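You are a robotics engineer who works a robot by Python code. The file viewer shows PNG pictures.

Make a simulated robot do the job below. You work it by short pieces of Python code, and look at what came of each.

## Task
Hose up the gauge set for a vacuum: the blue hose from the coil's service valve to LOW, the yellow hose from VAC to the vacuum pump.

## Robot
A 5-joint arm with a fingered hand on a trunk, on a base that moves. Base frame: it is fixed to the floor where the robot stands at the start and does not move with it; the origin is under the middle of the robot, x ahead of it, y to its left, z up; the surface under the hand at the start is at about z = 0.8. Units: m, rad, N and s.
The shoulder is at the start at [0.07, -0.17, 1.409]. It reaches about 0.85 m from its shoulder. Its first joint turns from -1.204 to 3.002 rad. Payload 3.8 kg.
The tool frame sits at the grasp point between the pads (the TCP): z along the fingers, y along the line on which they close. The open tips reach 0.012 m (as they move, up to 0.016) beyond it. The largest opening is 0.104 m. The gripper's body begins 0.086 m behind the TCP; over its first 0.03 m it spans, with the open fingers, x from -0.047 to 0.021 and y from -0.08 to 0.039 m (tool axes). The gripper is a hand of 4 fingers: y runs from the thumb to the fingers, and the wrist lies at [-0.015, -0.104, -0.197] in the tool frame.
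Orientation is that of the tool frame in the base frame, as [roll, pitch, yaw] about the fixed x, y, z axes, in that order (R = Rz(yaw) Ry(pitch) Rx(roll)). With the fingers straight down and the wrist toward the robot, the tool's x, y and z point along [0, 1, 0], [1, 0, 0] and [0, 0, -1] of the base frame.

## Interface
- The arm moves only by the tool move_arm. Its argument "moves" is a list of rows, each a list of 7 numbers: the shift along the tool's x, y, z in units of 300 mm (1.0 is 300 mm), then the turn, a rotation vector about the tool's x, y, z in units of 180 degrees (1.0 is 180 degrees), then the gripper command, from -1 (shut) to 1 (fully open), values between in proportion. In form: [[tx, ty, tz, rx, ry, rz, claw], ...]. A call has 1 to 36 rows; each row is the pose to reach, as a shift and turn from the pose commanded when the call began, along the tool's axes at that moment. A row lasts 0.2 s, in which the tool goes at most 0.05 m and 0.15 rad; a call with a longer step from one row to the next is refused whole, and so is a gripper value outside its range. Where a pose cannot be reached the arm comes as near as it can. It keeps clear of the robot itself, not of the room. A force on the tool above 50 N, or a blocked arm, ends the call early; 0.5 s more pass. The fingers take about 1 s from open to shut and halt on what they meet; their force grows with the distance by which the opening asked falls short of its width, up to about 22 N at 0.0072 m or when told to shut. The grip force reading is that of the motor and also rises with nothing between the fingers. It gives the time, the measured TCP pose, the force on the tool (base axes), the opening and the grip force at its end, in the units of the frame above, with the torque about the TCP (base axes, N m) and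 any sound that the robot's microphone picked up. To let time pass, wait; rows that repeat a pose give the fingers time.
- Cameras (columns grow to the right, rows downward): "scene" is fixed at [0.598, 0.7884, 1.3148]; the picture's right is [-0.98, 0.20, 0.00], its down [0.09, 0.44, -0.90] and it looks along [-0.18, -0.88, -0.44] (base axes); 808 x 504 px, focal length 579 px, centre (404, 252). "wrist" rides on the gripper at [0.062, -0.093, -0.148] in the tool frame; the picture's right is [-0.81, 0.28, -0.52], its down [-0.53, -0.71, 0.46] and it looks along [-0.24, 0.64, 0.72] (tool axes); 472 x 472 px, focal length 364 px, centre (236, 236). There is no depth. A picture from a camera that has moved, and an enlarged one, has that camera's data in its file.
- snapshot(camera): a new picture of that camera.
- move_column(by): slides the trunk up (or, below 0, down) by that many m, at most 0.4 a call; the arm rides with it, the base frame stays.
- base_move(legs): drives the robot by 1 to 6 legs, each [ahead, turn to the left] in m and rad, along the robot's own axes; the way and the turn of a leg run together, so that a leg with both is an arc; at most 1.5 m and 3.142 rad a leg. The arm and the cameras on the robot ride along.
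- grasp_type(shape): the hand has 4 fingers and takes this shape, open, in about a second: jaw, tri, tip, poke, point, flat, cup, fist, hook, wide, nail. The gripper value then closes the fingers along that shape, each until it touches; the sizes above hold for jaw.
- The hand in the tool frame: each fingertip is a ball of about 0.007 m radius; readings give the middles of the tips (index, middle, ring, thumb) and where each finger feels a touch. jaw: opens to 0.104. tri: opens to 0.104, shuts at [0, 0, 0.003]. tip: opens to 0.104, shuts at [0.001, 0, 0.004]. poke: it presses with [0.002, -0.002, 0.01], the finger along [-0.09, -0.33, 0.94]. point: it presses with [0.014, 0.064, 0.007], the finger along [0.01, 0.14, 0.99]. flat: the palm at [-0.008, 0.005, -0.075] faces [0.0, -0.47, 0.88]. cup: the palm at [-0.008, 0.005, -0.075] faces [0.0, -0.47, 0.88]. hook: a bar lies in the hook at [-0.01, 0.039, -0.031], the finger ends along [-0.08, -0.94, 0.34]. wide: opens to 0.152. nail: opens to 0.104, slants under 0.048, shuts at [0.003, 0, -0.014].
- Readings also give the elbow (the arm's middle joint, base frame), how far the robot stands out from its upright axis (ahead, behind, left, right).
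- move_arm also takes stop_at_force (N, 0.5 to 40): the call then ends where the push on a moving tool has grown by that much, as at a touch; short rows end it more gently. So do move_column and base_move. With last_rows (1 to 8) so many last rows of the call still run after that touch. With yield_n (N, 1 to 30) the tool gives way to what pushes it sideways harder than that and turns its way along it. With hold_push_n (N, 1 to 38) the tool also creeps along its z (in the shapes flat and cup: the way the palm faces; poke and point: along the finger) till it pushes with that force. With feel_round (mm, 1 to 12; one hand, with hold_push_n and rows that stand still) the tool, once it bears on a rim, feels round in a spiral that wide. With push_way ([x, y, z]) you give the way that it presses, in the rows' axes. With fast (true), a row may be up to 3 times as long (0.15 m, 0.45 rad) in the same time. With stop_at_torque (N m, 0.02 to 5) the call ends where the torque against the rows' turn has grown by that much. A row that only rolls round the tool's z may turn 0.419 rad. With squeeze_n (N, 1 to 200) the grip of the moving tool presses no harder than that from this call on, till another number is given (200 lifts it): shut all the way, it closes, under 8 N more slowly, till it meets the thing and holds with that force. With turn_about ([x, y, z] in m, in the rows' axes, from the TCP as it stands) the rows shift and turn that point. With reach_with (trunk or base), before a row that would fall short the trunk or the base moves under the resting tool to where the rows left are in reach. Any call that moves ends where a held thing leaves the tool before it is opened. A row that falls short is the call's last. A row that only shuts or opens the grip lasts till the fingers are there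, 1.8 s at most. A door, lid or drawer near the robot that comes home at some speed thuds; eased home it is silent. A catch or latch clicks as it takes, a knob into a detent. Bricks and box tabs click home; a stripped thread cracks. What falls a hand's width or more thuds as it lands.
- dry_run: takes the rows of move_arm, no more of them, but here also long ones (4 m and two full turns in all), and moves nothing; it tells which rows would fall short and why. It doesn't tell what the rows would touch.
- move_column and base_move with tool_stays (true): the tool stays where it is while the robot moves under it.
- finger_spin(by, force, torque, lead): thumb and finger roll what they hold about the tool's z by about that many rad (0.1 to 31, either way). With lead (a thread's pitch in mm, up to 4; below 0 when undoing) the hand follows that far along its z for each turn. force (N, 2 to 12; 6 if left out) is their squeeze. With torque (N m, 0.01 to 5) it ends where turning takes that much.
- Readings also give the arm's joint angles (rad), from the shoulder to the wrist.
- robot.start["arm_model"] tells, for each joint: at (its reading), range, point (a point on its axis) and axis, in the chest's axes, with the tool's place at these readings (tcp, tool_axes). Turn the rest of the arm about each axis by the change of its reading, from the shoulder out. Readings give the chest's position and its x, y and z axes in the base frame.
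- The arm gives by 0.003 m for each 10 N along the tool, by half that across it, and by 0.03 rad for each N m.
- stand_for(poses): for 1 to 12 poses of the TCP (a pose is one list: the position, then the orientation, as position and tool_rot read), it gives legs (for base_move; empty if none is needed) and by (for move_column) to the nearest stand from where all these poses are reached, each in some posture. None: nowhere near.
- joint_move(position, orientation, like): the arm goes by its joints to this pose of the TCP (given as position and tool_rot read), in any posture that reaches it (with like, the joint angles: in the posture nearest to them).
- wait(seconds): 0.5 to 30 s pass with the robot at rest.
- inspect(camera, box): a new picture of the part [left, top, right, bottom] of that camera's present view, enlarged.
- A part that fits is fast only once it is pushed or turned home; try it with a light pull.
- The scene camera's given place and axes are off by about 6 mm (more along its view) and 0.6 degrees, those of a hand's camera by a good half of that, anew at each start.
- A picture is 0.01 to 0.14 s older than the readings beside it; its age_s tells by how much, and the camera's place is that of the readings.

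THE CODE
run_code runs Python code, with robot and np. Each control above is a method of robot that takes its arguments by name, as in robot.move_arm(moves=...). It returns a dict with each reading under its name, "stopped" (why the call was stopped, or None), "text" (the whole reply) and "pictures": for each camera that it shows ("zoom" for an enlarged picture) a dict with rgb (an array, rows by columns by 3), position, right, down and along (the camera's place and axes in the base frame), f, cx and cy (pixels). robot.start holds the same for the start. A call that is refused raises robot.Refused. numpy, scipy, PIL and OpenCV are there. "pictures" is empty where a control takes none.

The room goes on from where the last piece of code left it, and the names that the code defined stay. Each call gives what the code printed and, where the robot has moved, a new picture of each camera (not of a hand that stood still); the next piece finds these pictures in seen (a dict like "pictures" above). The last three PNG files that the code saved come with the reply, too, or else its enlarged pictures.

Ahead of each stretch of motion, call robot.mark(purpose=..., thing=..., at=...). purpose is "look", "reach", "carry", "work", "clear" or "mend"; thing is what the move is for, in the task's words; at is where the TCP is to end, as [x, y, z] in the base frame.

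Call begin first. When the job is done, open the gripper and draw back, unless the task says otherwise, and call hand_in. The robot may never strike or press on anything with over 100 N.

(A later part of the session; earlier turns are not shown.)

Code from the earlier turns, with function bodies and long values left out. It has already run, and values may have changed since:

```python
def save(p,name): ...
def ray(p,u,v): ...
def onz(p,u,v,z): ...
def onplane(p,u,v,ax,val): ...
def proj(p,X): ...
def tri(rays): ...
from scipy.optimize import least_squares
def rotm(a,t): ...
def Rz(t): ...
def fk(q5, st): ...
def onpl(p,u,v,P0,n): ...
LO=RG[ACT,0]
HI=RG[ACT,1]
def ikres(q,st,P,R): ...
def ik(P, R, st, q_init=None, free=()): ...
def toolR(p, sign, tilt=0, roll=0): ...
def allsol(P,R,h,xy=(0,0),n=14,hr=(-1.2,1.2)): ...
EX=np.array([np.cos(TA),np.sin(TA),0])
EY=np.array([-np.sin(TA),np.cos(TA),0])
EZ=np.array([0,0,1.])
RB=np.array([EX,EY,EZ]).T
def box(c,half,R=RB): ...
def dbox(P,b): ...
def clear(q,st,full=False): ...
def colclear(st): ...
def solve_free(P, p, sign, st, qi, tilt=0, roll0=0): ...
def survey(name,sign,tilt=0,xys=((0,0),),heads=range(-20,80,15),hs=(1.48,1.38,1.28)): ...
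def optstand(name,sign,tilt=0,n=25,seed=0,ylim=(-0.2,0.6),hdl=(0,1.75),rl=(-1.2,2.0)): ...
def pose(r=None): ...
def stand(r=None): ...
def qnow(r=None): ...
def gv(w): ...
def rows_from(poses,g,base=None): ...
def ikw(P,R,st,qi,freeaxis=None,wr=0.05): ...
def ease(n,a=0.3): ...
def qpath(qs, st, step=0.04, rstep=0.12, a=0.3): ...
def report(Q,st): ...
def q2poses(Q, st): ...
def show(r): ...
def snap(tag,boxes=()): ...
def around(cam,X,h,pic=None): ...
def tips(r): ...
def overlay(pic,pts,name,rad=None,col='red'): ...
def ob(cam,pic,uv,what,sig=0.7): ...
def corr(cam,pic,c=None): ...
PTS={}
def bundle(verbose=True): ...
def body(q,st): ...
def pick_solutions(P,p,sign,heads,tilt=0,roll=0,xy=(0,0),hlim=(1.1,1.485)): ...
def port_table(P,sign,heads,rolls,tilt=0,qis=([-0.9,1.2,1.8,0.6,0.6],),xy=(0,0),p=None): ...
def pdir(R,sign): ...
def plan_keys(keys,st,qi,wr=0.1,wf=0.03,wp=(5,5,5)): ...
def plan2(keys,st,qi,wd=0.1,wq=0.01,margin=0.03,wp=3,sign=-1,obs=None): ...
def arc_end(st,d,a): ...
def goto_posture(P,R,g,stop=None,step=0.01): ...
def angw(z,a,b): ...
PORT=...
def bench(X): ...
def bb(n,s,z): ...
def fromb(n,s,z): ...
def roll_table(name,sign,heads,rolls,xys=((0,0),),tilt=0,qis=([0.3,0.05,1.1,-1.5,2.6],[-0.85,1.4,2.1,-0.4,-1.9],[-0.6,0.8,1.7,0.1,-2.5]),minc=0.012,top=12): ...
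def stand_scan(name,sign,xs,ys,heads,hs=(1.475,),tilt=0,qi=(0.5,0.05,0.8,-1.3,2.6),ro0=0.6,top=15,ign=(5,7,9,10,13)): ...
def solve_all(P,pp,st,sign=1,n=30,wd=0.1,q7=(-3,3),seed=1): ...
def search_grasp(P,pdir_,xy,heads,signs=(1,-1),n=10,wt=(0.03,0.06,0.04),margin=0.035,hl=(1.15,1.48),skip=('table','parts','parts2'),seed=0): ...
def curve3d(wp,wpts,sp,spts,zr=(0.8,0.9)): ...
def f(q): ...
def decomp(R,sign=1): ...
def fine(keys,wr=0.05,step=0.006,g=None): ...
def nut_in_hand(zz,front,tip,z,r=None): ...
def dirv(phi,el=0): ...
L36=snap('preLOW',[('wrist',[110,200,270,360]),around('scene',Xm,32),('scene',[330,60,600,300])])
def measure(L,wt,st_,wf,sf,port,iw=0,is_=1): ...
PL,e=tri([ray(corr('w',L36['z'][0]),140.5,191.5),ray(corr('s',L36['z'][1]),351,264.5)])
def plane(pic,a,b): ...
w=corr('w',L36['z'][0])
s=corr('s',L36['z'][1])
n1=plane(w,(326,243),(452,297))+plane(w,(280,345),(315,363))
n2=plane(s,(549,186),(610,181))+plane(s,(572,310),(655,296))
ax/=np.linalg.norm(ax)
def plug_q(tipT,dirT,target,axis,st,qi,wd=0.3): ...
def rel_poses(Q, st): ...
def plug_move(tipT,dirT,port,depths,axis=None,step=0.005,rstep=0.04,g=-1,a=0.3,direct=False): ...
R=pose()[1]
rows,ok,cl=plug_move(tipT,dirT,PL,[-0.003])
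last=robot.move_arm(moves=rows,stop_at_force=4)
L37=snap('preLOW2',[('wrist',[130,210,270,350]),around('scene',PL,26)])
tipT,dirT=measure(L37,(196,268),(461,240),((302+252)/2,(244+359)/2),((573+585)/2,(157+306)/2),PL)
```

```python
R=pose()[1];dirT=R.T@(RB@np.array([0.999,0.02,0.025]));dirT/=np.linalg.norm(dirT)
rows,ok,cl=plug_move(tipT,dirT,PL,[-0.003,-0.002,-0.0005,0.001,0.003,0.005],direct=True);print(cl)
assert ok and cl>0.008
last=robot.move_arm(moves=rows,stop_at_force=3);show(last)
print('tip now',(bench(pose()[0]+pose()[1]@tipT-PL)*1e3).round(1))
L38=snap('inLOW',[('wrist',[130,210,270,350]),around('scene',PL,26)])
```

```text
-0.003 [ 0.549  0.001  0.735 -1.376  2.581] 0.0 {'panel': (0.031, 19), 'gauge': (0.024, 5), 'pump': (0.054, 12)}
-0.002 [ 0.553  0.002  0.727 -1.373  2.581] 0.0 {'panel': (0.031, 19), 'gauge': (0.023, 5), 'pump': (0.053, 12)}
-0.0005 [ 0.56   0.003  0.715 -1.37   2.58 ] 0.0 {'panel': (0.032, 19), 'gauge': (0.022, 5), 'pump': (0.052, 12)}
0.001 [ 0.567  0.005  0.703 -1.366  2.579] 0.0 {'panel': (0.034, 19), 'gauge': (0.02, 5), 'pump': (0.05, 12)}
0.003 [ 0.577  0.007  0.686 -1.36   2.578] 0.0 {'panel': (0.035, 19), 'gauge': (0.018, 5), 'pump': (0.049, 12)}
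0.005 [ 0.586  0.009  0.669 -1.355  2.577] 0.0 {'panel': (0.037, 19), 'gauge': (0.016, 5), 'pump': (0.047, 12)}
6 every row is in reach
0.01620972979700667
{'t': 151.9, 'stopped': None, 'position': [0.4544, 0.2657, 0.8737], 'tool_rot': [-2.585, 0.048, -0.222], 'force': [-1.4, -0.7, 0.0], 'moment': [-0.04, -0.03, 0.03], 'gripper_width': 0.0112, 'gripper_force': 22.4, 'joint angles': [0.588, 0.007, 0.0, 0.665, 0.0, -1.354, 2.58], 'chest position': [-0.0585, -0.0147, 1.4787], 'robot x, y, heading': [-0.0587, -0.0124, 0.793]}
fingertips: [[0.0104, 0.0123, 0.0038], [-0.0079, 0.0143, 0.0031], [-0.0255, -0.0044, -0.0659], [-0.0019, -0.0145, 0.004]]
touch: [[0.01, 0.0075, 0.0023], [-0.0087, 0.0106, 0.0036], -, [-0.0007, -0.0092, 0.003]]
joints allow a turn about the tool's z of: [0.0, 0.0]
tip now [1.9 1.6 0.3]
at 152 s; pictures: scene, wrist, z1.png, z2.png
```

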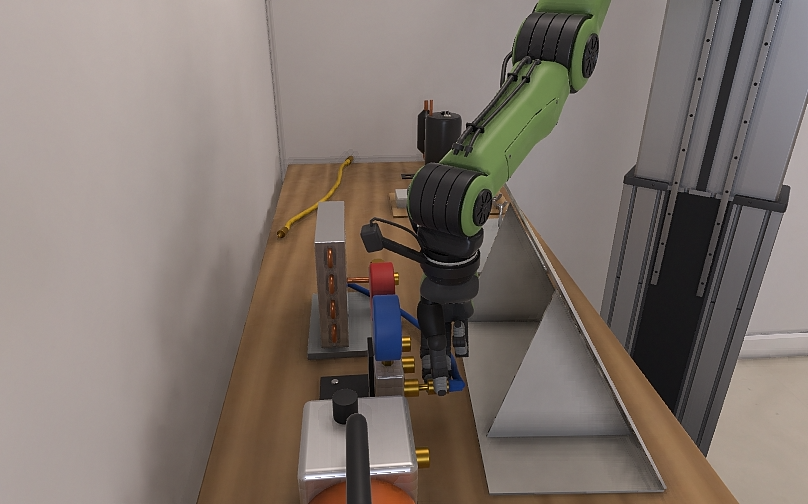

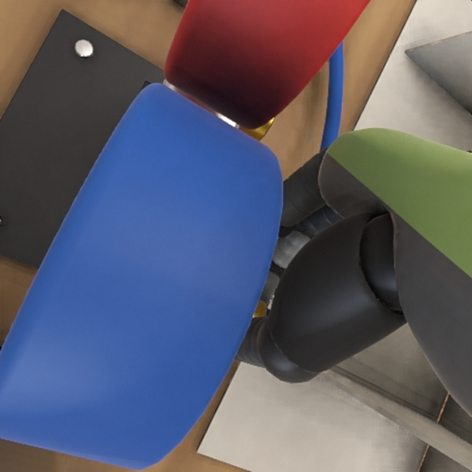

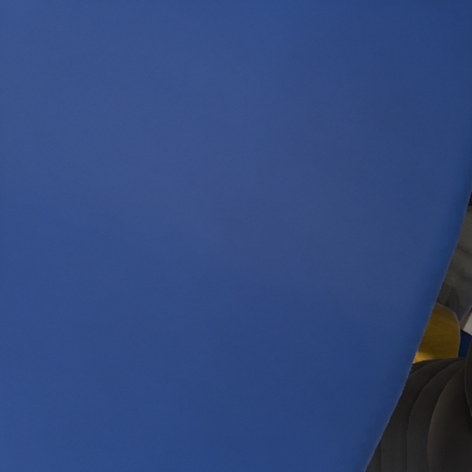

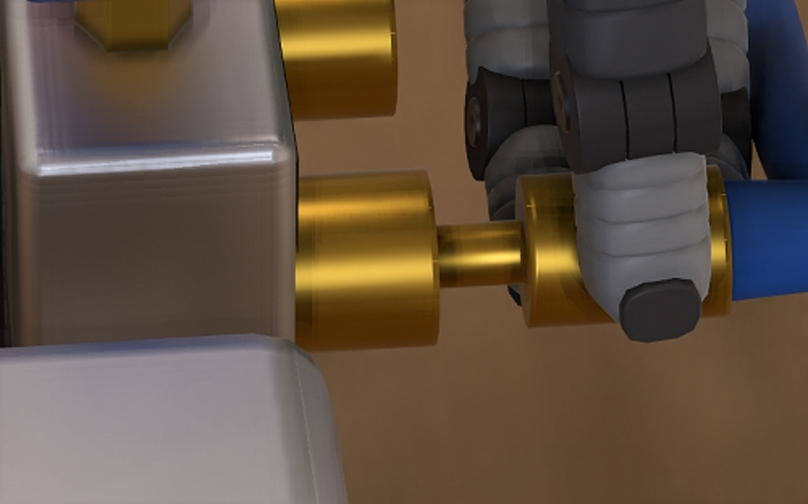

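```python
T0=pose()[0]+pose()[1]@tipT-EY*0.0007
rows,ok,cl=plug_move(tipT,dirT,T0,[0.002,0.004,0.006,0.008,0.01,0.0115,0.013,0.0145],direct=True);print(cl)
assert ok and cl>0.0
last=robot.move_arm(moves=rows,stop_at_force=16);show(last)
print('tip now',(bench(pose()[0]+pose()[1]@tipT-PL)*1e3).round(1))
L39=snap('inLOW2',[around('scene',PL,26),around('scene',PL+EZ*0.06,80)])
```

```text
0.002 [ 0.592  0.01   0.658 -1.35   2.576] 0.0 {'panel': (0.037, 19), 'gauge': (0.016, 5), 'pump': (0.047, 12)}
0.004 [ 0.602  0.012  0.64  -1.344  2.575] 0.0 {'panel': (0.039, 19), 'gauge': (0.014, 5), 'pump': (0.045, 12)}
0.006 [ 0.612  0.014  0.621 -1.337  2.574] 0.0 {'panel': (0.041, 19), 'gauge': (0.012, 5), 'pump': (0.044, 12)}
0.008 [ 0.623  0.016  0.601 -1.33   2.573] 0.0 {'panel': (0.042, 19), 'gauge': (0.01, 5), 'pump': (0.042, 12)}
0.01 [ 0.634  0.018  0.58  -1.322  2.571] 0.0 {'panel': (0.044, 19), 'gauge': (0.008, 5), 'pump': (0.041, 12)}
0.0115 [ 0.643  0.019  0.564 -1.315  2.57 ] 0.0 {'panel': (0.045, 19), 'gauge': (0.006, 5), 'pump': (0.04, 12)}
0.013 [ 0.652  0.021  0.547 -1.309  2.569] 0.0 {'panel': (0.047, 19), 'gauge': (0.005, 5), 'pump': (0.039, 12)}
0.0145 [ 0.661  0.023  0.529 -1.301  2.568] 0.0 {'panel': (0.048, 19), 'gauge': (0.003, 5), 'pump': (0.038, 12)}
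8 every row is in reach
0.0030469499970385873
{'t': 153.8, 'stopped': None, 'position': [0.465, 0.2648, 0.871], 'tool_rot': [-2.604, 0.049, -0.221], 'force': [-10.0, 0.1, 0.2], 'moment': [-0.01, 0.02, -0.07], 'gripper_width': 0.0116, 'gripper_force': 22.4, 'joint angles': [0.672, 0.019, 0.0, 0.499, 0.0, -1.292, 2.569], 'chest position': [-0.0598, -0.0148, 1.4786], 'robot x, y, heading': [-0.0588, -0.0125, 0.793]}
fingertips: [[0.0104, 0.0123, 0.0038], [-0.009, 0.0134, 0.0029], [-0.0255, -0.0044, -0.0659], [-0.0035, -0.0133, 0.0023]]
touch: [[0.0088, 0.0071, 0.0031], [-0.0091, 0.0103, 0.0031], -, [-0.0042, -0.0084, 0.0033]]
joints allow a turn about the tool's z of: [0.0, 0.0]
tip now [12.5  1.8 -2.5]
at 154 s; pictures: scene, wrist, z1.png, z2.png
```

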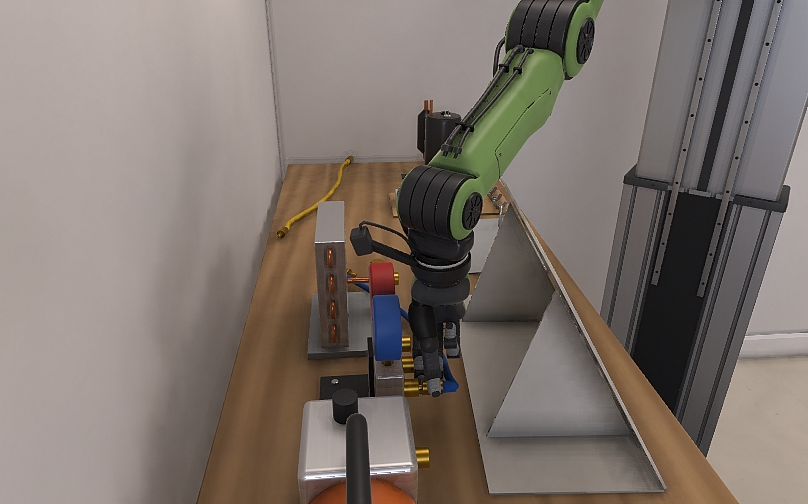

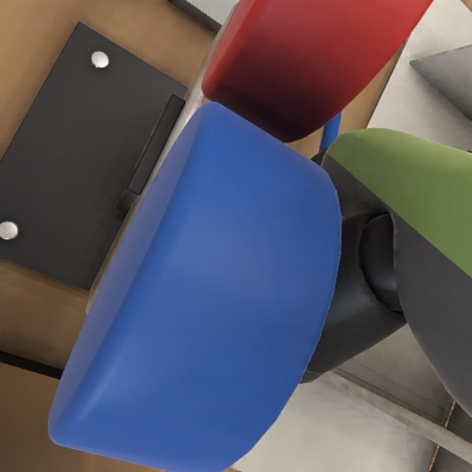

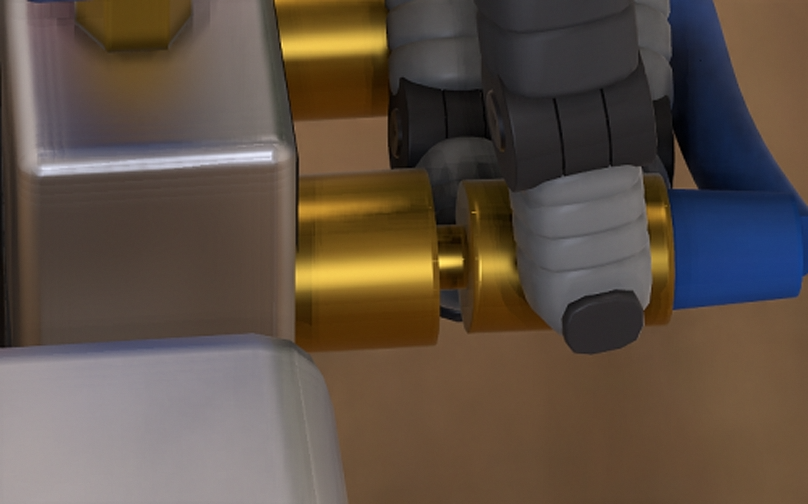

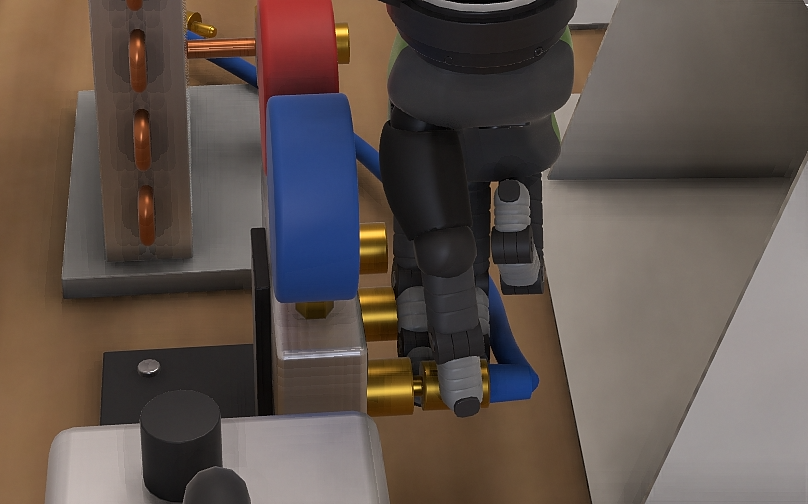

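```python
T0=pose()[0]+pose()[1]@tipT
rows,ok,cl=plug_move(tipT,dirT,T0,[0.001,0.002,0.003,0.004,0.005],direct=True);print(cl)
assert ok
last=robot.move_arm(moves=rows,stop_at_force=14);show(last)
print('tip now',(bench(pose()[0]+pose()[1]@tipT-PL)*1e3).round(1))
L40=snap('inLOW3',[around('scene',PL,26),around('scene',PL+EZ*0.06,80)])
```

```text
0.001 [ 0.665  0.02   0.511 -1.29   2.568] 0.0 {'panel': (0.046, 19), 'gauge': (0.006, 5), 'pump': (0.039, 12)}
0.002 [ 0.672  0.021  0.498 -1.285  2.568] 0.0 {'panel': (0.047, 19), 'gauge': (0.005, 5), 'pump': (0.039, 12)}
0.003 [ 0.679  0.022  0.485 -1.279  2.567] 0.0 {'panel': (0.048, 19), 'gauge': (0.004, 5), 'pump': (0.038, 12)}
0.004 [ 0.686  0.023  0.47  -1.273  2.566] 0.0 {'panel': (0.049, 19), 'gauge': (0.003, 5), 'pump': (0.037, 12)}
0.005 [ 0.694  0.024  0.456 -1.266  2.565] 0.0 {'panel': (0.05, 19), 'gauge': (0.002, 5), 'pump': (0.037, 12)}
5 every row is in reach
0.0024119871820446163
{'t': 155.2, 'stopped': None, 'position': [0.4647, 0.2632, 0.8709], 'tool_rot': [-2.602, 0.047, -0.221], 'force': [-16.0, 0.7, -1.1], 'moment': [-0.07, -0.01, -0.21], 'gripper_width': 0.0116, 'gripper_force': 22.1, 'joint angles': [0.681, 0.021, 0.0, 0.482, 0.0, -1.278, 2.569], 'chest position': [-0.0624, -0.0141, 1.4777], 'robot x, y, heading': [-0.0588, -0.0124, 0.793]}
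fingertips: [[0.0082, 0.0109, 0.0042], [-0.009, 0.0134, 0.0029], [-0.0255, -0.0044, -0.0659], [-0.0048, -0.0135, 0.0019]]
touch: [[0.0089, 0.0074, 0.0018], [-0.0095, 0.0096, 0.003], -, [-0.0053, -0.0082, 0.0034]]
joints allow a turn about the tool's z of: [0.0, 0.0]
tip now [12.4  0.2 -2.6]
at 155 s; pictures: scene, wrist, z1.png, z2.png
```

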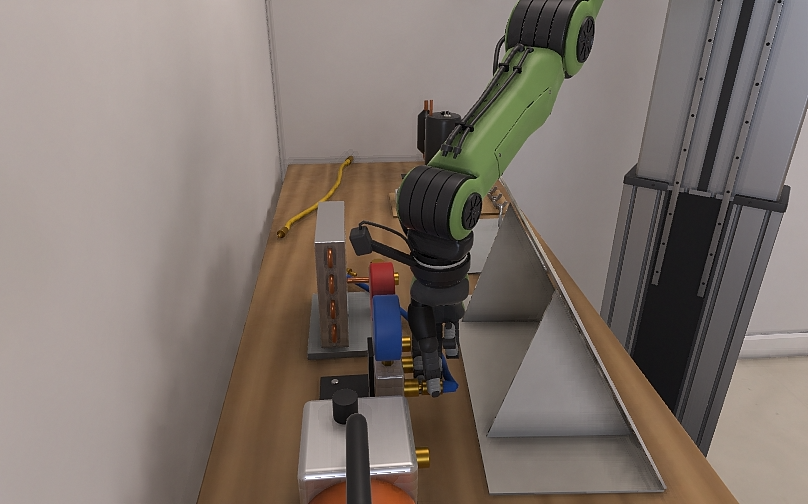

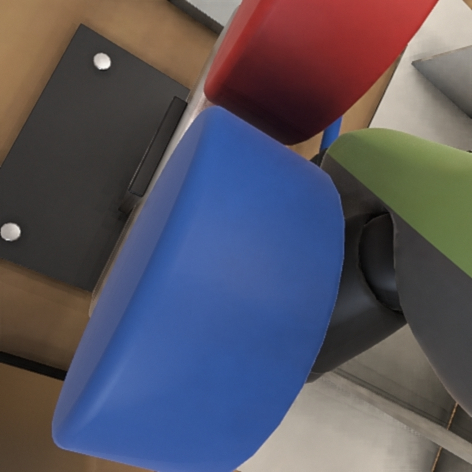

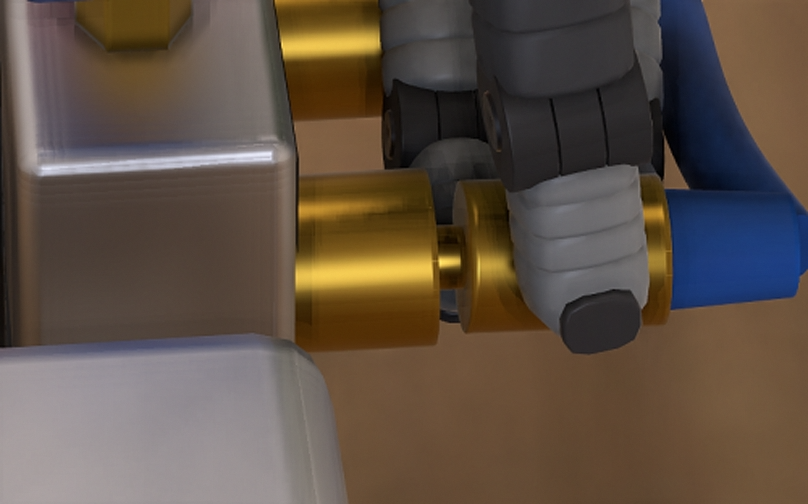

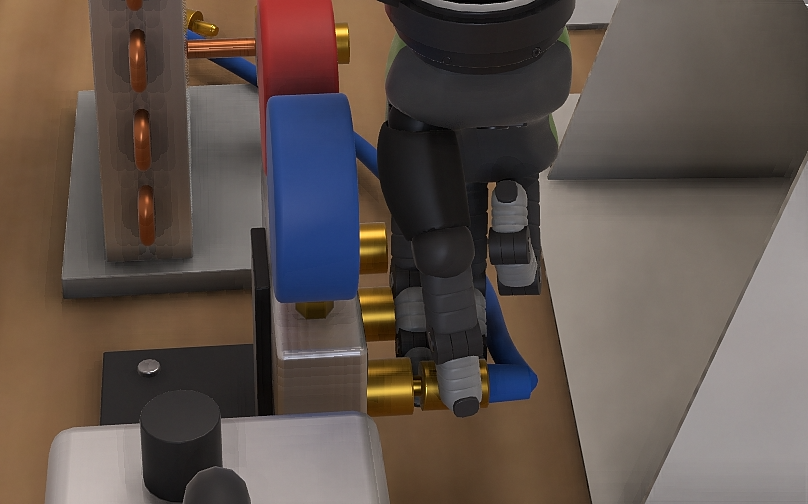

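```python
T0=pose()[0]+pose()[1]@tipT
rows,ok,cl=plug_move(tipT,dirT,T0,[-0.003,-0.006,-0.009],direct=True)
assert ok
last=robot.move_arm(moves=rows);show(last)
print('TCP n',bench(pose()[0]-PL))
L41=snap('unload',[around('scene',PL,26)])
```

```text
-0.003 [ 0.654  0.018  0.534 -1.296  2.571] 0.0 {'panel': (0.042, 19), 'gauge': (0.011, 5), 'pump': (0.041, 12)}
-0.006 [ 0.635  0.015  0.569 -1.31   2.573] 0.0 {'panel': (0.039, 19), 'gauge': (0.014, 5), 'pump': (0.043, 12)}
-0.009 [ 0.619  0.012  0.6   -1.322  2.575] 0.0 {'panel': (0.036, 19), 'gauge': (0.017, 5), 'pump': (0.046, 12)}
3 every row is in reach
{'t': 156.1, 'stopped': None, 'position': [0.4646, 0.2643, 0.8715], 'tool_rot': [-2.588, 0.041, -0.229], 'force': [-5.8, 0.6, -3.4], 'moment': [-0.01, 0.04, -0.05], 'gripper_width': 0.0111, 'gripper_force': 21.8, 'joint angles': [0.63, 0.017, 0.0, 0.586, 0.0, -1.316, 2.578], 'chest position': [-0.0589, -0.0143, 1.4781], 'robot x, y, heading': [-0.0587, -0.0123, 0.791]}
fingertips: [[0.0102, 0.0121, 0.0036], [-0.0086, 0.0142, 0.003], [-0.0255, -0.0044, -0.0659], [-0.0037, -0.0131, 0.0022]]
touch: [[0.0087, 0.0081, 0.0037], [-0.0088, 0.0099, 0.0027], -, [-0.0042, -0.0077, 0.0038]]
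joints allow a turn about the tool's z of: [0.0, 0.0]
TCP n [-0.0127 -0.0014  0.0007]
at 156 s; pictures: scene, wrist, z1.png
```

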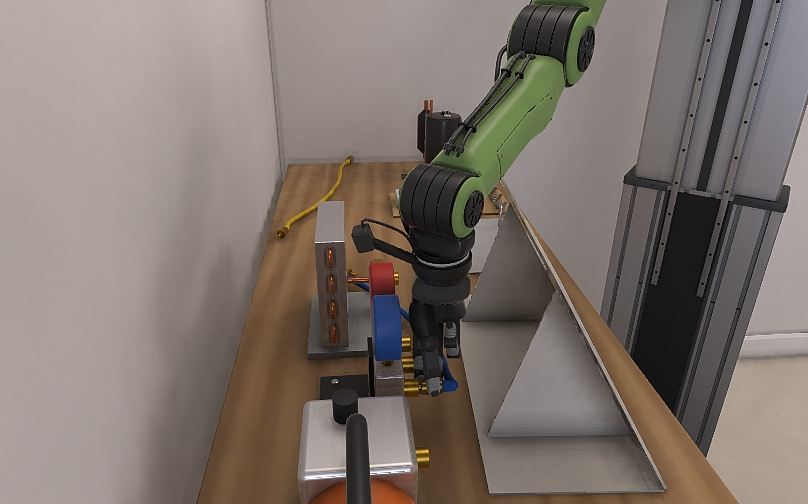

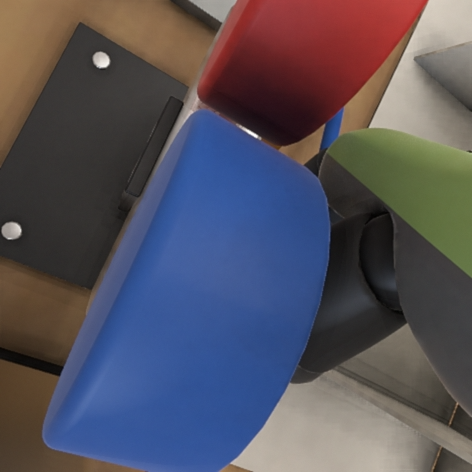

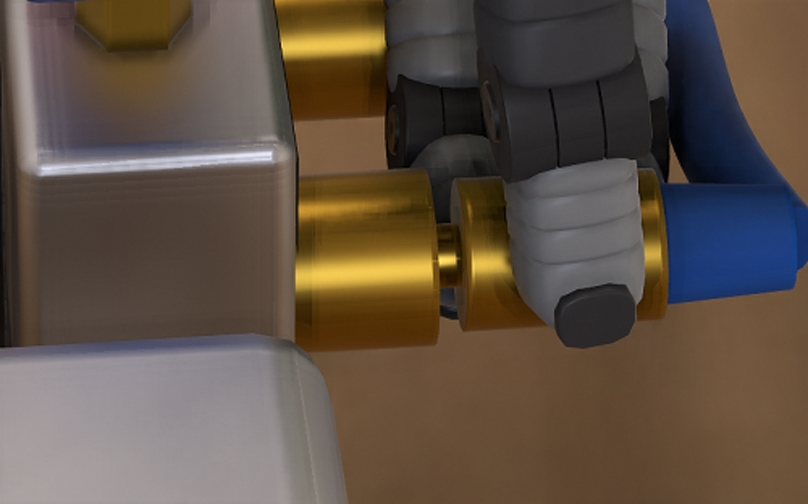

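```python
T0=pose()[0]+pose()[1]@tipT-EZ*0.0015
rows,ok,cl=plug_move(tipT,dirT,T0,[-0.003,-0.003,-0.0075,-0.0115],direct=True,g=[-1,gv(0.025),gv(0.025),gv(0.025)])
assert ok
last=robot.move_arm(moves=rows);show(last)
print('TCP n',bench(pose()[0]-PL))
L42=snap('slid',[around('scene',PL-EX*0.01,28),('wrist',[130,210,270,350])])
```

```text
-0.003 [ 0.627  0.015  0.586 -1.318  2.571] 0.0 {'panel': (0.041, 19), 'gauge': (0.01, 5), 'pump': (0.042, 12)}
-0.003 [ 0.627  0.015  0.586 -1.318  2.571] 0.0 {'panel': (0.041, 19), 'gauge': (0.01, 5), 'pump': (0.042, 12)}
-0.0075 [ 0.603  0.01   0.631 -1.334  2.573] 0.0 {'panel': (0.037, 19), 'gauge': (0.015, 5), 'pump': (0.045, 12)}
-0.0115 [ 0.583  0.006  0.667 -1.347  2.576] 0.0 {'panel': (0.033, 19), 'gauge': (0.019, 5), 'pump': (0.048, 12)}
4 every row is in reach
{'t': 158.3, 'stopped': None, 'position': [0.4546, 0.2651, 0.8727], 'tool_rot': [-2.575, 0.042, -0.211], 'force': [2.7, 2.5, 1.1], 'moment': [0.0, 0.01, 0.04], 'gripper_width': 0.0256, 'gripper_force': 0.1, 'joint angles': [0.583, 0.009, 0.0, 0.672, 0.0, -1.346, 2.567], 'chest position': [-0.0585, -0.0144, 1.4782], 'robot x, y, heading': [-0.0587, -0.0124, 0.793]}
fingertips: [[0.008, 0.0203, 0.0042], [-0.0092, 0.0192, 0.0051], [-0.025, -0.0077, -0.0548], [0.0004, -0.0209, 0.0026]]
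joints allow a turn about the tool's z of: [0.0, 0.0]
TCP n [-0.0227 -0.0016  0.0019]
at 159 s; pictures: scene, wrist, z1.png, z2.png
```

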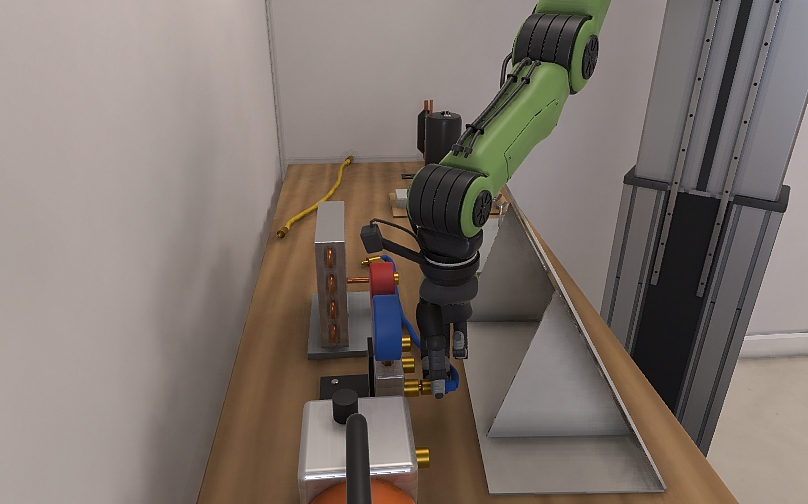

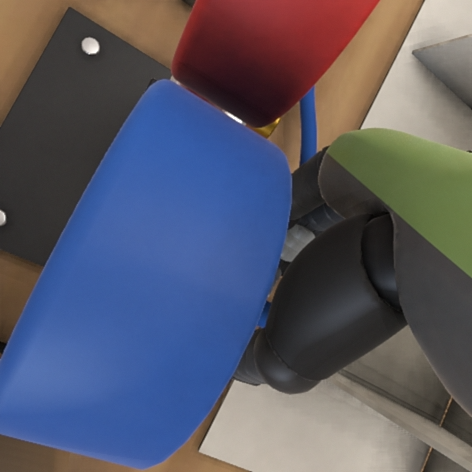

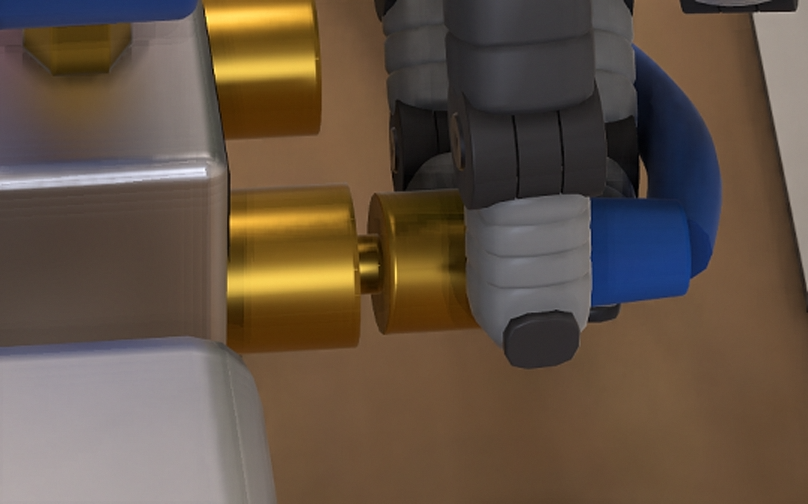

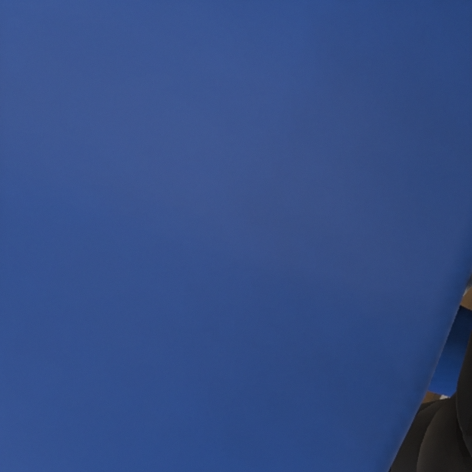

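```python
T0=pose()[0]+pose()[1]@tipT-EZ*0.001
rows,ok,cl=plug_move(tipT,dirT,T0,[0.002,0.002,0.002],direct=True,g=[gv(0.025),-1,-1])
assert ok
last=robot.move_arm(moves=rows);show(last)
print('TCP n',bench(pose()[0]-PL))
L43=snap('regrip',[around('scene',PL-EX*0.01,28)])
T0=pose()[0]+pose()[1]@tipT
rows,ok,cl=plug_move(tipT,dirT,T0,[0.002,0.004,0.006,0.008,0.01,0.012,0.014,0.016],direct=True)
assert ok and np.linalg.norm(last['force'])<8
last=robot.move_arm(moves=rows,stop_at_force=18);show(last)
print('TCP n',bench(pose()[0]-PL))
z=robot.inspect(camera='scene',box=[int(v) for v in around('scene',PL-EX*0.01,28)[1]])['pictures']['zoom'];save(z,'z2.png')
```

```text
0.002 [ 0.608  0.01   0.624 -1.334  2.575] 0.0 {'panel': (0.038, 19), 'gauge': (0.014, 5), 'pump': (0.044, 12)}
0.002 [ 0.608  0.01   0.624 -1.334  2.575] 0.0 {'panel': (0.038, 19), 'gauge': (0.014, 5), 'pump': (0.044, 12)}
0.002 [ 0.608  0.01   0.624 -1.334  2.575] 0.0 {'panel': (0.038, 19), 'gauge': (0.014, 5), 'pump': (0.044, 12)}
3 every row is in reach
{'t': 160.1, 'stopped': None, 'position': [0.4555, 0.266, 0.8695], 'tool_rot': [-2.59, 0.051, -0.218], 'force': [-1.6, -0.3, -0.5], 'moment': [-0.01, 0.03, 0.0], 'gripper_width': 0.0071, 'gripper_force': 21.9, 'joint angles': [0.611, 0.009, 0.0, 0.611, 0.0, -1.328, 2.576], 'chest position': [-0.0589, -0.0145, 1.4782], 'robot x, y, heading': [-0.0587, -0.0124, 0.793]}
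mean force: [-0.21, 0.09, 0.2]
fingertips: [[0.0091, 0.011, 0.0039], [-0.0069, 0.0117, 0.0047], [-0.0249, -0.007, -0.0607], [-0.0002, -0.0136, 0.004]]
touch: [[0.0086, 0.0068, 0.0035], [-0.0048, 0.0083, 0.0036], -, [0.0006, -0.0087, 0.0016]]
joints allow a turn about the tool's z of: [0.0, 0.0]
TCP n [-0.0219 -0.0006 -0.0013]
0.002 [ 0.611  0.011  0.611 -1.321  2.577] 0.0 {'panel': (0.037, 19), 'gauge': (0.014, 5), 'pump': (0.044, 12)}
0.004 [ 0.622  0.013  0.59  -1.313  2.576] 0.0 {'panel': (0.038, 19), 'gauge': (0.012, 5), 'pump': (0.043, 12)}
0.006 [ 0.633  0.015  0.569 -1.305  2.575] 0.0 {'panel': (0.04, 19), 'gauge': (0.01, 5), 'pump': (0.041, 12)}
0.008 [ 0.645  0.017  0.547 -1.296  2.573] 0.0 {'panel': (0.042, 19), 'gauge': (0.008, 5), 'pump': (0.04, 12)}
0.01 [ 0.657  0.019  0.523 -1.287  2.572] 0.0 {'panel': (0.044, 19), 'gauge': (0.006, 5), 'pump': (0.038, 12)}
0.012 [ 0.671  0.021  0.497 -1.276  2.57 ] 0.0 {'panel': (0.046, 19), 'gauge': (0.004, 5), 'pump': (0.037, 12)}
0.014 [ 0.685  0.023  0.469 -1.264  2.569] 0.0 {'panel': (0.048, 19), 'gauge': (0.002, 5), 'pump': (0.036, 12)}
0.016 [ 0.701  0.025  0.439 -1.25   2.567] 0.0 {'panel': (0.05, 19), 'gauge': (0.0, 5), 'pump': (0.034, 12)}
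8 every row is in reach
{'t': 162.3, 'stopped': None, 'position': [0.4641, 0.2644, 0.8702], 'tool_rot': [-2.601, 0.047, -0.223], 'force': [-12.2, 2.5, -0.3], 'moment': [0.0, 0.07, -0.09], 'gripper_width': 0.0068, 'gripper_force': 22.0, 'joint angles': [0.677, 0.019, 0.0, 0.485, 0.0, -1.278, 2.569], 'chest position': [-0.06, -0.0129, 1.4787], 'robot x, y, heading': [-0.0588, -0.0124, 0.793]}
fingertips: [[0.0079, 0.0107, 0.0038], [-0.0056, 0.0114, 0.005], [-0.025, -0.0048, -0.0652], [-0.0043, -0.0137, 0.0029]]
touch: [[0.0068, 0.0064, 0.0033], [-0.0064, 0.0074, 0.0032], -, [-0.0026, -0.0091, 0.0012]]
joints allow a turn about the tool's z of: [0.0, 0.0]
heard: snap
TCP n [-0.0132 -0.0014 -0.0006]
at 162 s; pictures: scene, wrist, z1.png, z2.png
```

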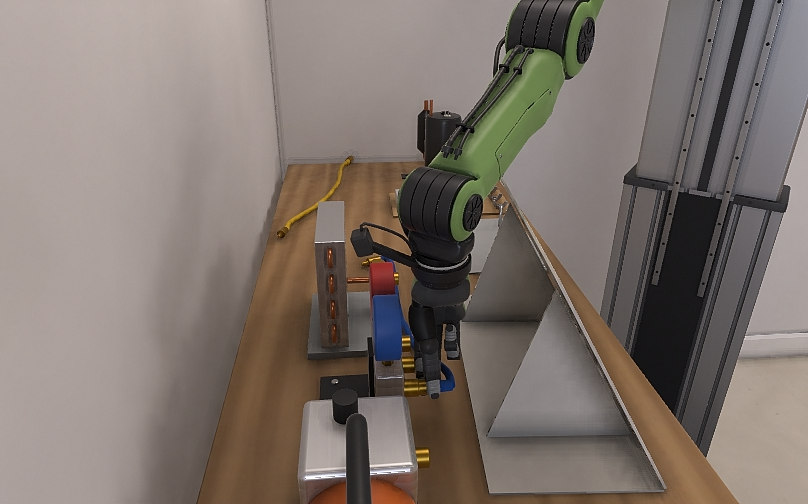

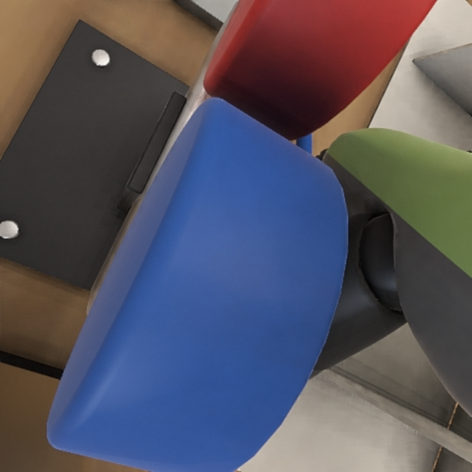

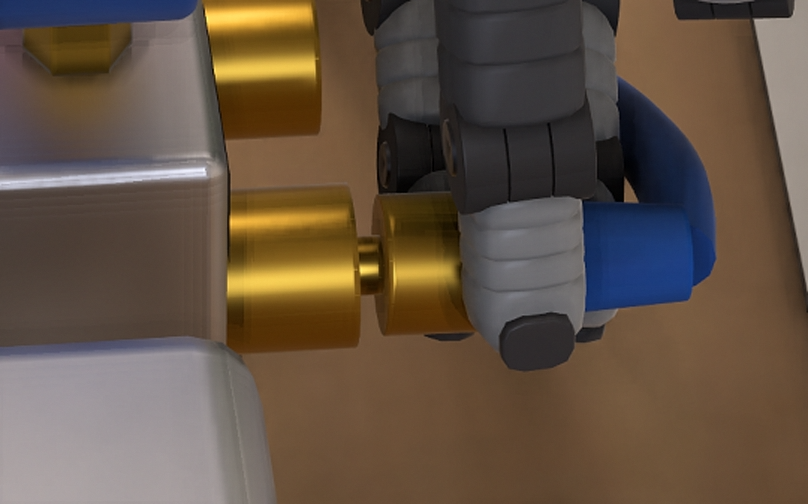

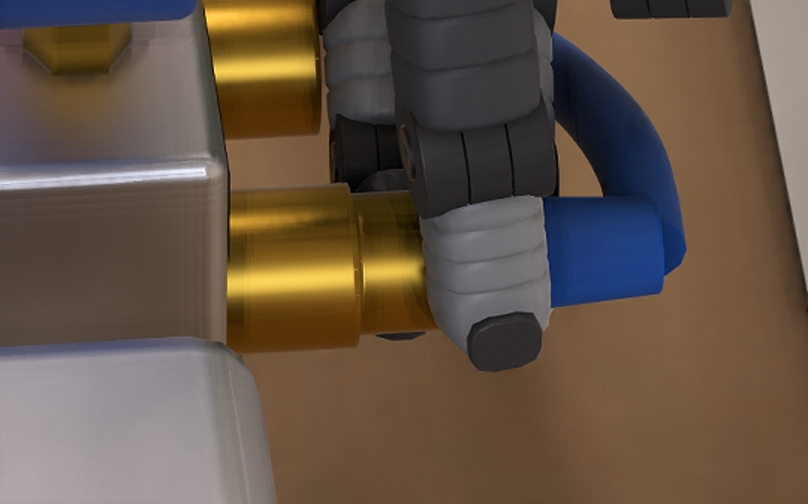

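```python
T0=pose()[0]+pose()[1]@tipT
rows,ok,cl=plug_move(tipT,dirT,T0,[-0.005,-0.01,-0.014,-0.016,-0.016,-0.016],direct=True)
assert ok
last=robot.move_arm(moves=rows);show(last)
print('TCP n',bench(pose()[0]-PL))
L44=snap('pullLOW',[around('scene',PL-EX*0.01,28),('scene',[320,225,440,305])])
```

```text
-0.005 [ 0.637  0.014  0.56  -1.305  2.57 ] 0.0 {'panel': (0.04, 19), 'gauge': (0.012, 5), 'pump': (0.042, 12)}
-0.01 [ 0.609  0.009  0.613 -1.325  2.574] 0.0 {'panel': (0.036, 19), 'gauge': (0.017, 5), 'pump': (0.045, 12)}
-0.014 [ 0.589  0.005  0.65  -1.339  2.576] 0.0 {'panel': (0.032, 19), 'gauge': (0.021, 5), 'pump': (0.049, 12)}
-0.016 [ 0.579  0.003  0.668 -1.345  2.577] 0.0 {'panel': (0.031, 19), 'gauge': (0.023, 5), 'pump': (0.05, 12)}
-0.016 [ 0.579  0.003  0.668 -1.345  2.577] 0.0 {'panel': (0.031, 19), 'gauge': (0.023, 5), 'pump': (0.05, 12)}
-0.016 [ 0.579  0.003  0.668 -1.345  2.577] 0.0 {'panel': (0.031, 19), 'gauge': (0.023, 5), 'pump': (0.05, 12)}
6 every row is in reach
{'t': 163.6, 'stopped': None, 'position': [0.4594, 0.266, 0.871], 'tool_rot': [-2.573, 0.04, -0.221], 'force': [3.0, 0.8, 0.8], 'moment': [0.03, -0.03, 0.02], 'gripper_width': 0.0067, 'gripper_force': 22.2, 'joint angles': [0.599, 0.01, 0.0, 0.637, 0.0, -1.323, 2.58], 'chest position': [-0.0568, -0.0138, 1.4787], 'robot x, y, heading': [-0.0587, -0.0124, 0.793]}
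mean force: [3.78, 0.84, -0.08]
fingertips: [[0.0104, 0.0114, 0.0039], [-0.0089, 0.0111, 0.0036], [-0.025, -0.0037, -0.0663], [-0.0004, -0.0123, 0.0023]]
touch: [[0.0088, 0.0066, 0.0033], [-0.0082, 0.0076, 0.0027], -, [0.0001, -0.008, 0.001]]
joints allow a turn about the tool's z of: [0.0, 0.0]
TCP n [-0.018  -0.0003  0.0002]
at 164 s; pictures: scene, wrist, z1.png, z2.png
```

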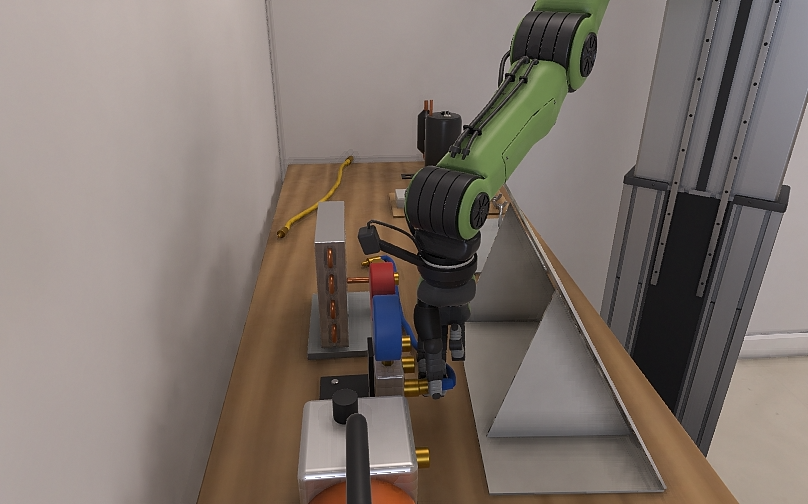

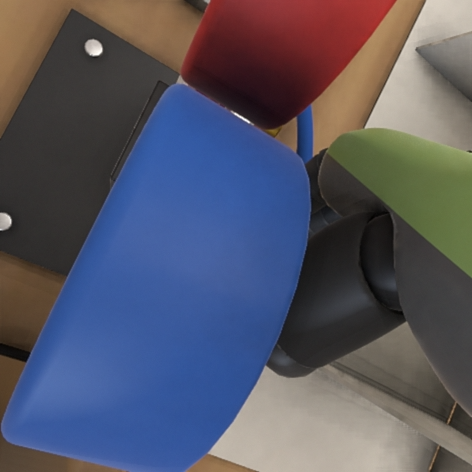

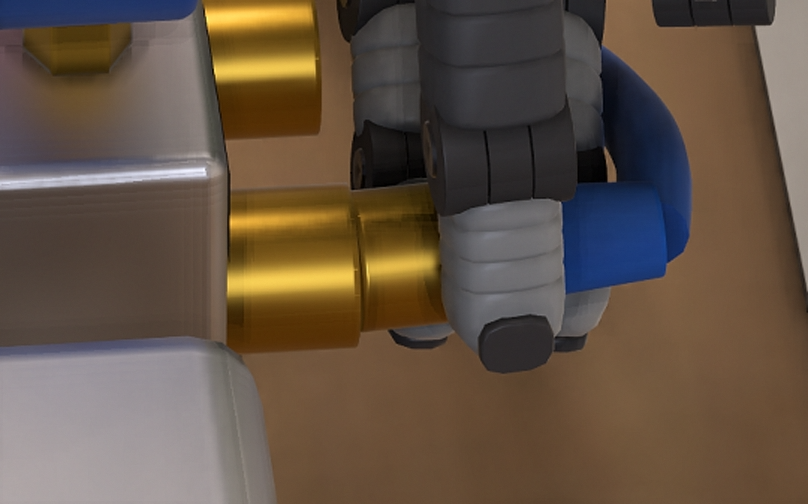

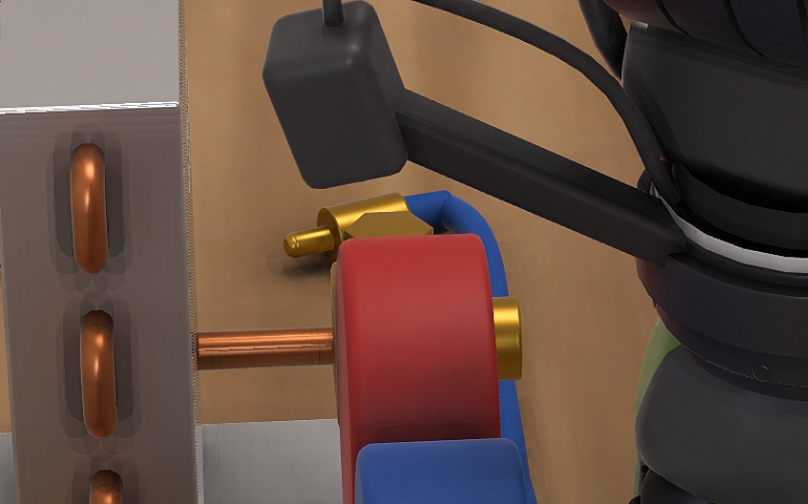

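```python
zz=corr('s',L44['z'][1]);Bt=onz(zz,290,245,0.81);Bf=onz(zz,330,232,0.81);Bj=onz(zz,447,207,0.809);print(Bt,Bf,Bj,np.degrees(np.arctan2(*(Bt-Bj)[1::-1])))
PORT['SV']=PTS['SV'].copy();PORT['VAC']=PTS['VAC'].copy()
st=stand()
o=stand_scan('SV',1,(round(st[0],3),),(round(st[1],3),),(-15,-5,5,15,25,35,45),hs=(1.483,),qi=(0.1,0,1.3,-1.4,2.2))
o=stand_scan('SV',1,(-0.15,-0.22),(-0.06,-0.15),(5,15,25,35,45),hs=(1.483,),qi=(0.1,0,1.3,-1.4,2.2),top=8)
port_table(PORT['SV']-EX*0.03,-1,(45,),(-45,-35,-25,-15,-5,5),xy=st[:2])
for sg in (1,-1): print(sg,[(o[0],float(o[1]),o[2].tolist(),float(o[3])) for o in pick_solutions(np.array([0.468,-0.185,0.812]),dirv(28),sg,(5,25,45),xy=st[:2],tilt=np.radians(3))])
```

```text
[ 0.4866 -0.1757  0.81  ] [ 0.4737 -0.1817  0.81  ] [ 0.436  -0.1929  0.809 ] 18.78890103706
(0.022, np.float64(-0.057), np.float64(-0.014), -15, 1.483, [np.float64(57.1), np.float64(54.9)], [0.51, -0.36, 0.54, -1.07, 1.59], {'panel': 0.033, 'valve': 0.022})
(0.022, np.float64(-0.057), np.float64(-0.014), -5, 1.483, [np.float64(52.4), np.float64(51.0)], [0.38, -0.26, 0.85, -1.22, 1.68], {'panel': 0.023, 'valve': 0.022})
(0.014, np.float64(-0.057), np.float64(-0.014), 5, 1.483, [np.float64(47.1), np.float64(45.8)], [0.3, -0.16, 1.05, -1.32, 1.8], {'panel': 0.014, 'valve': 0.022})
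(0.007, np.float64(-0.057), np.float64(-0.014), 15, 1.483, [np.float64(41.0), np.float64(39.6)], [0.23, -0.04, 1.19, -1.41, 1.94], {'panel': 0.007, 'valve': 0.022})
(0.003, np.float64(-0.057), np.float64(-0.014), 35, 1.483, [np.float64(25.6), np.float64(23.6)], [0.11, 0.18, 1.34, -1.6, 2.25], {'panel': 0.003, 'valve': 0.021})
(0.003, np.float64(-0.057), np.float64(-0.014), 45, 1.483, [np.float64(15.1), np.float64(13.0)], [0.07, 0.28, 1.33, -1.72, 2.39], {'panel': 0.003, 'valve': 0.022})
(0.002, np.float64(-0.057), np.float64(-0.014), 25, 1.483, [np.float64(34.0), np.float64(32.3)], [0.17, 0.07, 1.29, -1.5, 2.09], {'panel': 0.002, 'valve': 0.021})
(0.019, -0.15, -0.15, 35, 1.483, [np.float64(33.8), np.float64(32.5)], [0.65, 0.08, 0.52, -1.22, 2.23], {'panel': 0.019, 'valve': 0.021})
(0.016, -0.15, -0.15, 45, 1.483, [np.float64(24.4), np.float64(23.7)], [0.58, 0.2, 0.61, -1.36, 2.33], {'panel': 0.016, 'valve': 0.021})
(0.012, -0.15, -0.06, 25, 1.483, [np.float64(34.8), np.float64(33.7)], [0.57, 0.06, 0.67, -1.26, 2.08], {'panel': 0.012, 'valve': 0.022})
(0.01, -0.15, -0.06, 35, 1.483, [np.float64(26.5), np.float64(25.7)], [0.48, 0.18, 0.8, -1.4, 2.19], {'panel': 0.01, 'valve': 0.021})
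(0.009, -0.15, -0.06, 45, 1.483, [np.float64(16.5), np.float64(16.1)], [0.43, 0.3, 0.82, -1.51, 2.3], {'panel': 0.009, 'valve': 0.021})
45 -45 1.278 [-0.69  1.02  1.63  0.77  0.73] {'table': (0.057, 12), 'valve': (0.013, 13), 'coilbase': (0.056, 12)}
45 -35 1.286 [-0.75  1.14  1.73  0.56  0.77] {'valve': (0.014, 13)}
45 -25 1.289 [-0.81  1.27  1.84  0.35  0.84] {'valve': (0.013, 13)}
45 -15 1.287 [-0.86  1.44  1.94  0.16  0.96] {'valve': (0.012, 13)}
45 -5 1.283 [-0.92  1.65  2.02 -0.01  1.12] {'valve': (0.011, 13)}
45 5 1.283 [-1.    1.9   2.05 -0.12  1.31] {'panel': (0.042, 4), 'valve': (0.013, 13)}
1 [(45, 1.393, [-0.37, 0.64, 1.6, -1.43, 2.06], 0.031)]
-1 [(25, 1.165, [-1.02, 2.17, 1.54, 0.84, 0.71], 0.032)]
at 164 s; pictures: none, as the robot has not moved
```

```python
for back in (0.0,0.05,0.09,0.13):
  for da in (0,-0.2):
    e_=arc_end(st,-back,da);s_=np.r_[e_,1.483];res=[]
    for tilt in (0,-4):
        q=np.array([0.3,0.25,1.0,-1.5,2.3]);row=[]
        for dd in (0.043,0.03,0.0125):
            q,ro,e=solve_free(PORT['SV']-EX*dd,EX,1,s_,q,np.radians(tilt),0.4);row.append(clear(q,s_,True).get('panel'))
        res.append((tilt,row,round(np.degrees(ro)),q.round(2).tolist()))
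    print(back,da,e_.round(3),res)
    print('    pick',[(float(o[1]),o[2].tolist(),float(o[3])) for o in pick_solutions(np.array([0.462,-0.185,0.812]),dirv(22),1,(np.degrees(e_[2]),),xy=e_[:2],tilt=0)])
```

```text
0.0 0 [-0.057 -0.014  0.794] [(0, [(0.006, 19), (0.009, 18), (0.015, 18)], 12, [0.07, 0.29, 1.33, -1.72, 2.4]), (-4, [(0.007, 18), (0.012, 18), (0.02, 17)], 10, [0.13, 0.28, 1.25, -1.77, 2.34])]
    pick [(1.415, [-0.29, 0.58, 1.47, -1.47, 2.07], 0.018)]
0.0 -0.2 [-0.057 -0.014  0.594] [(0, [(0.005, 19), (0.009, 18), (0.013, 18)], 25, [0.12, 0.17, 1.34, -1.59, 2.23]), (-4, [(0.009, 18), (0.011, 18), (0.019, 18)], 22, [0.17, 0.17, 1.27, -1.64, 2.18])]
    pick [(1.267, [-0.14, 0.63, 1.93, -1.94, 1.82], 0.018)]
0.05 0 [-0.092 -0.049  0.794] [(0, [(0.008, 19), (0.012, 18), (0.019, 18)], 15, [0.21, 0.27, 1.15, -1.66, 2.37]), (-4, [(0.012, 18), (0.017, 18), (0.027, 18)], 13, [0.27, 0.27, 1.06, -1.69, 2.32])]
    pick [(1.385, [-0.17, 0.59, 1.48, -1.58, 2.0], 0.018)]
0.05 -0.2 [-0.095 -0.046  0.594] [(0, [(0.007, 19), (0.014, 19), (0.019, 18)], 26, [0.27, 0.15, 1.14, -1.52, 2.22]), (-4, [(0.014, 18), (0.017, 18), (0.026, 18)], 24, [0.32, 0.15, 1.06, -1.56, 2.17])]
    pick []
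0.09 0 [-0.12  -0.078  0.794] [(0, [(0.011, 19), (0.018, 18), (0.025, 18)], 17, [0.34, 0.26, 0.98, -1.58, 2.35]), (-4, [(0.018, 19), (0.023, 18), (0.034, 18)], 15, [0.41, 0.26, 0.87, -1.6, 2.29])]
    pick [(1.35, [-0.06, 0.6, 1.5, -1.69, 1.94], 0.018)]
0.09 -0.2 [-0.126 -0.071  0.594] [(0, [(0.011, 19), (0.018, 19), (0.027, 18)], 28, [0.4, 0.14, 0.94, -1.44, 2.2]), (-4, [(0.019, 19), (0.025, 18), (0.035, 18)], 26, [0.47, 0.14, 0.83, -1.46, 2.15])]
    pick []
0.13 0 [-0.148 -0.106  0.794] [(0, [(0.015, 19), (0.023, 19), (0.035, 18)], 20, [0.49, 0.25, 0.75, -1.46, 2.32]), (-4, [(0.024, 19), (0.033, 19), (0.047, 18)], 18, [0.58, 0.25, 0.59, -1.45, 2.27])]
    pick [(1.301, [0.06, 0.61, 1.53, -1.82, 1.87], 0.018)]
0.13 -0.2 [-0.157 -0.097  0.594] [(0, [(0.017, 19), (0.025, 19), (0.038, 19)], 29, [0.58, 0.13, 0.64, -1.3, 2.19]), (-4, [(0.026, 19), (0.036, 19), (0.054, 19)], 28, [0.69, 0.13, 0.43, -1.26, 2.14])]
    pick []
at 164 s; pictures: none, as the robot has not moved
```

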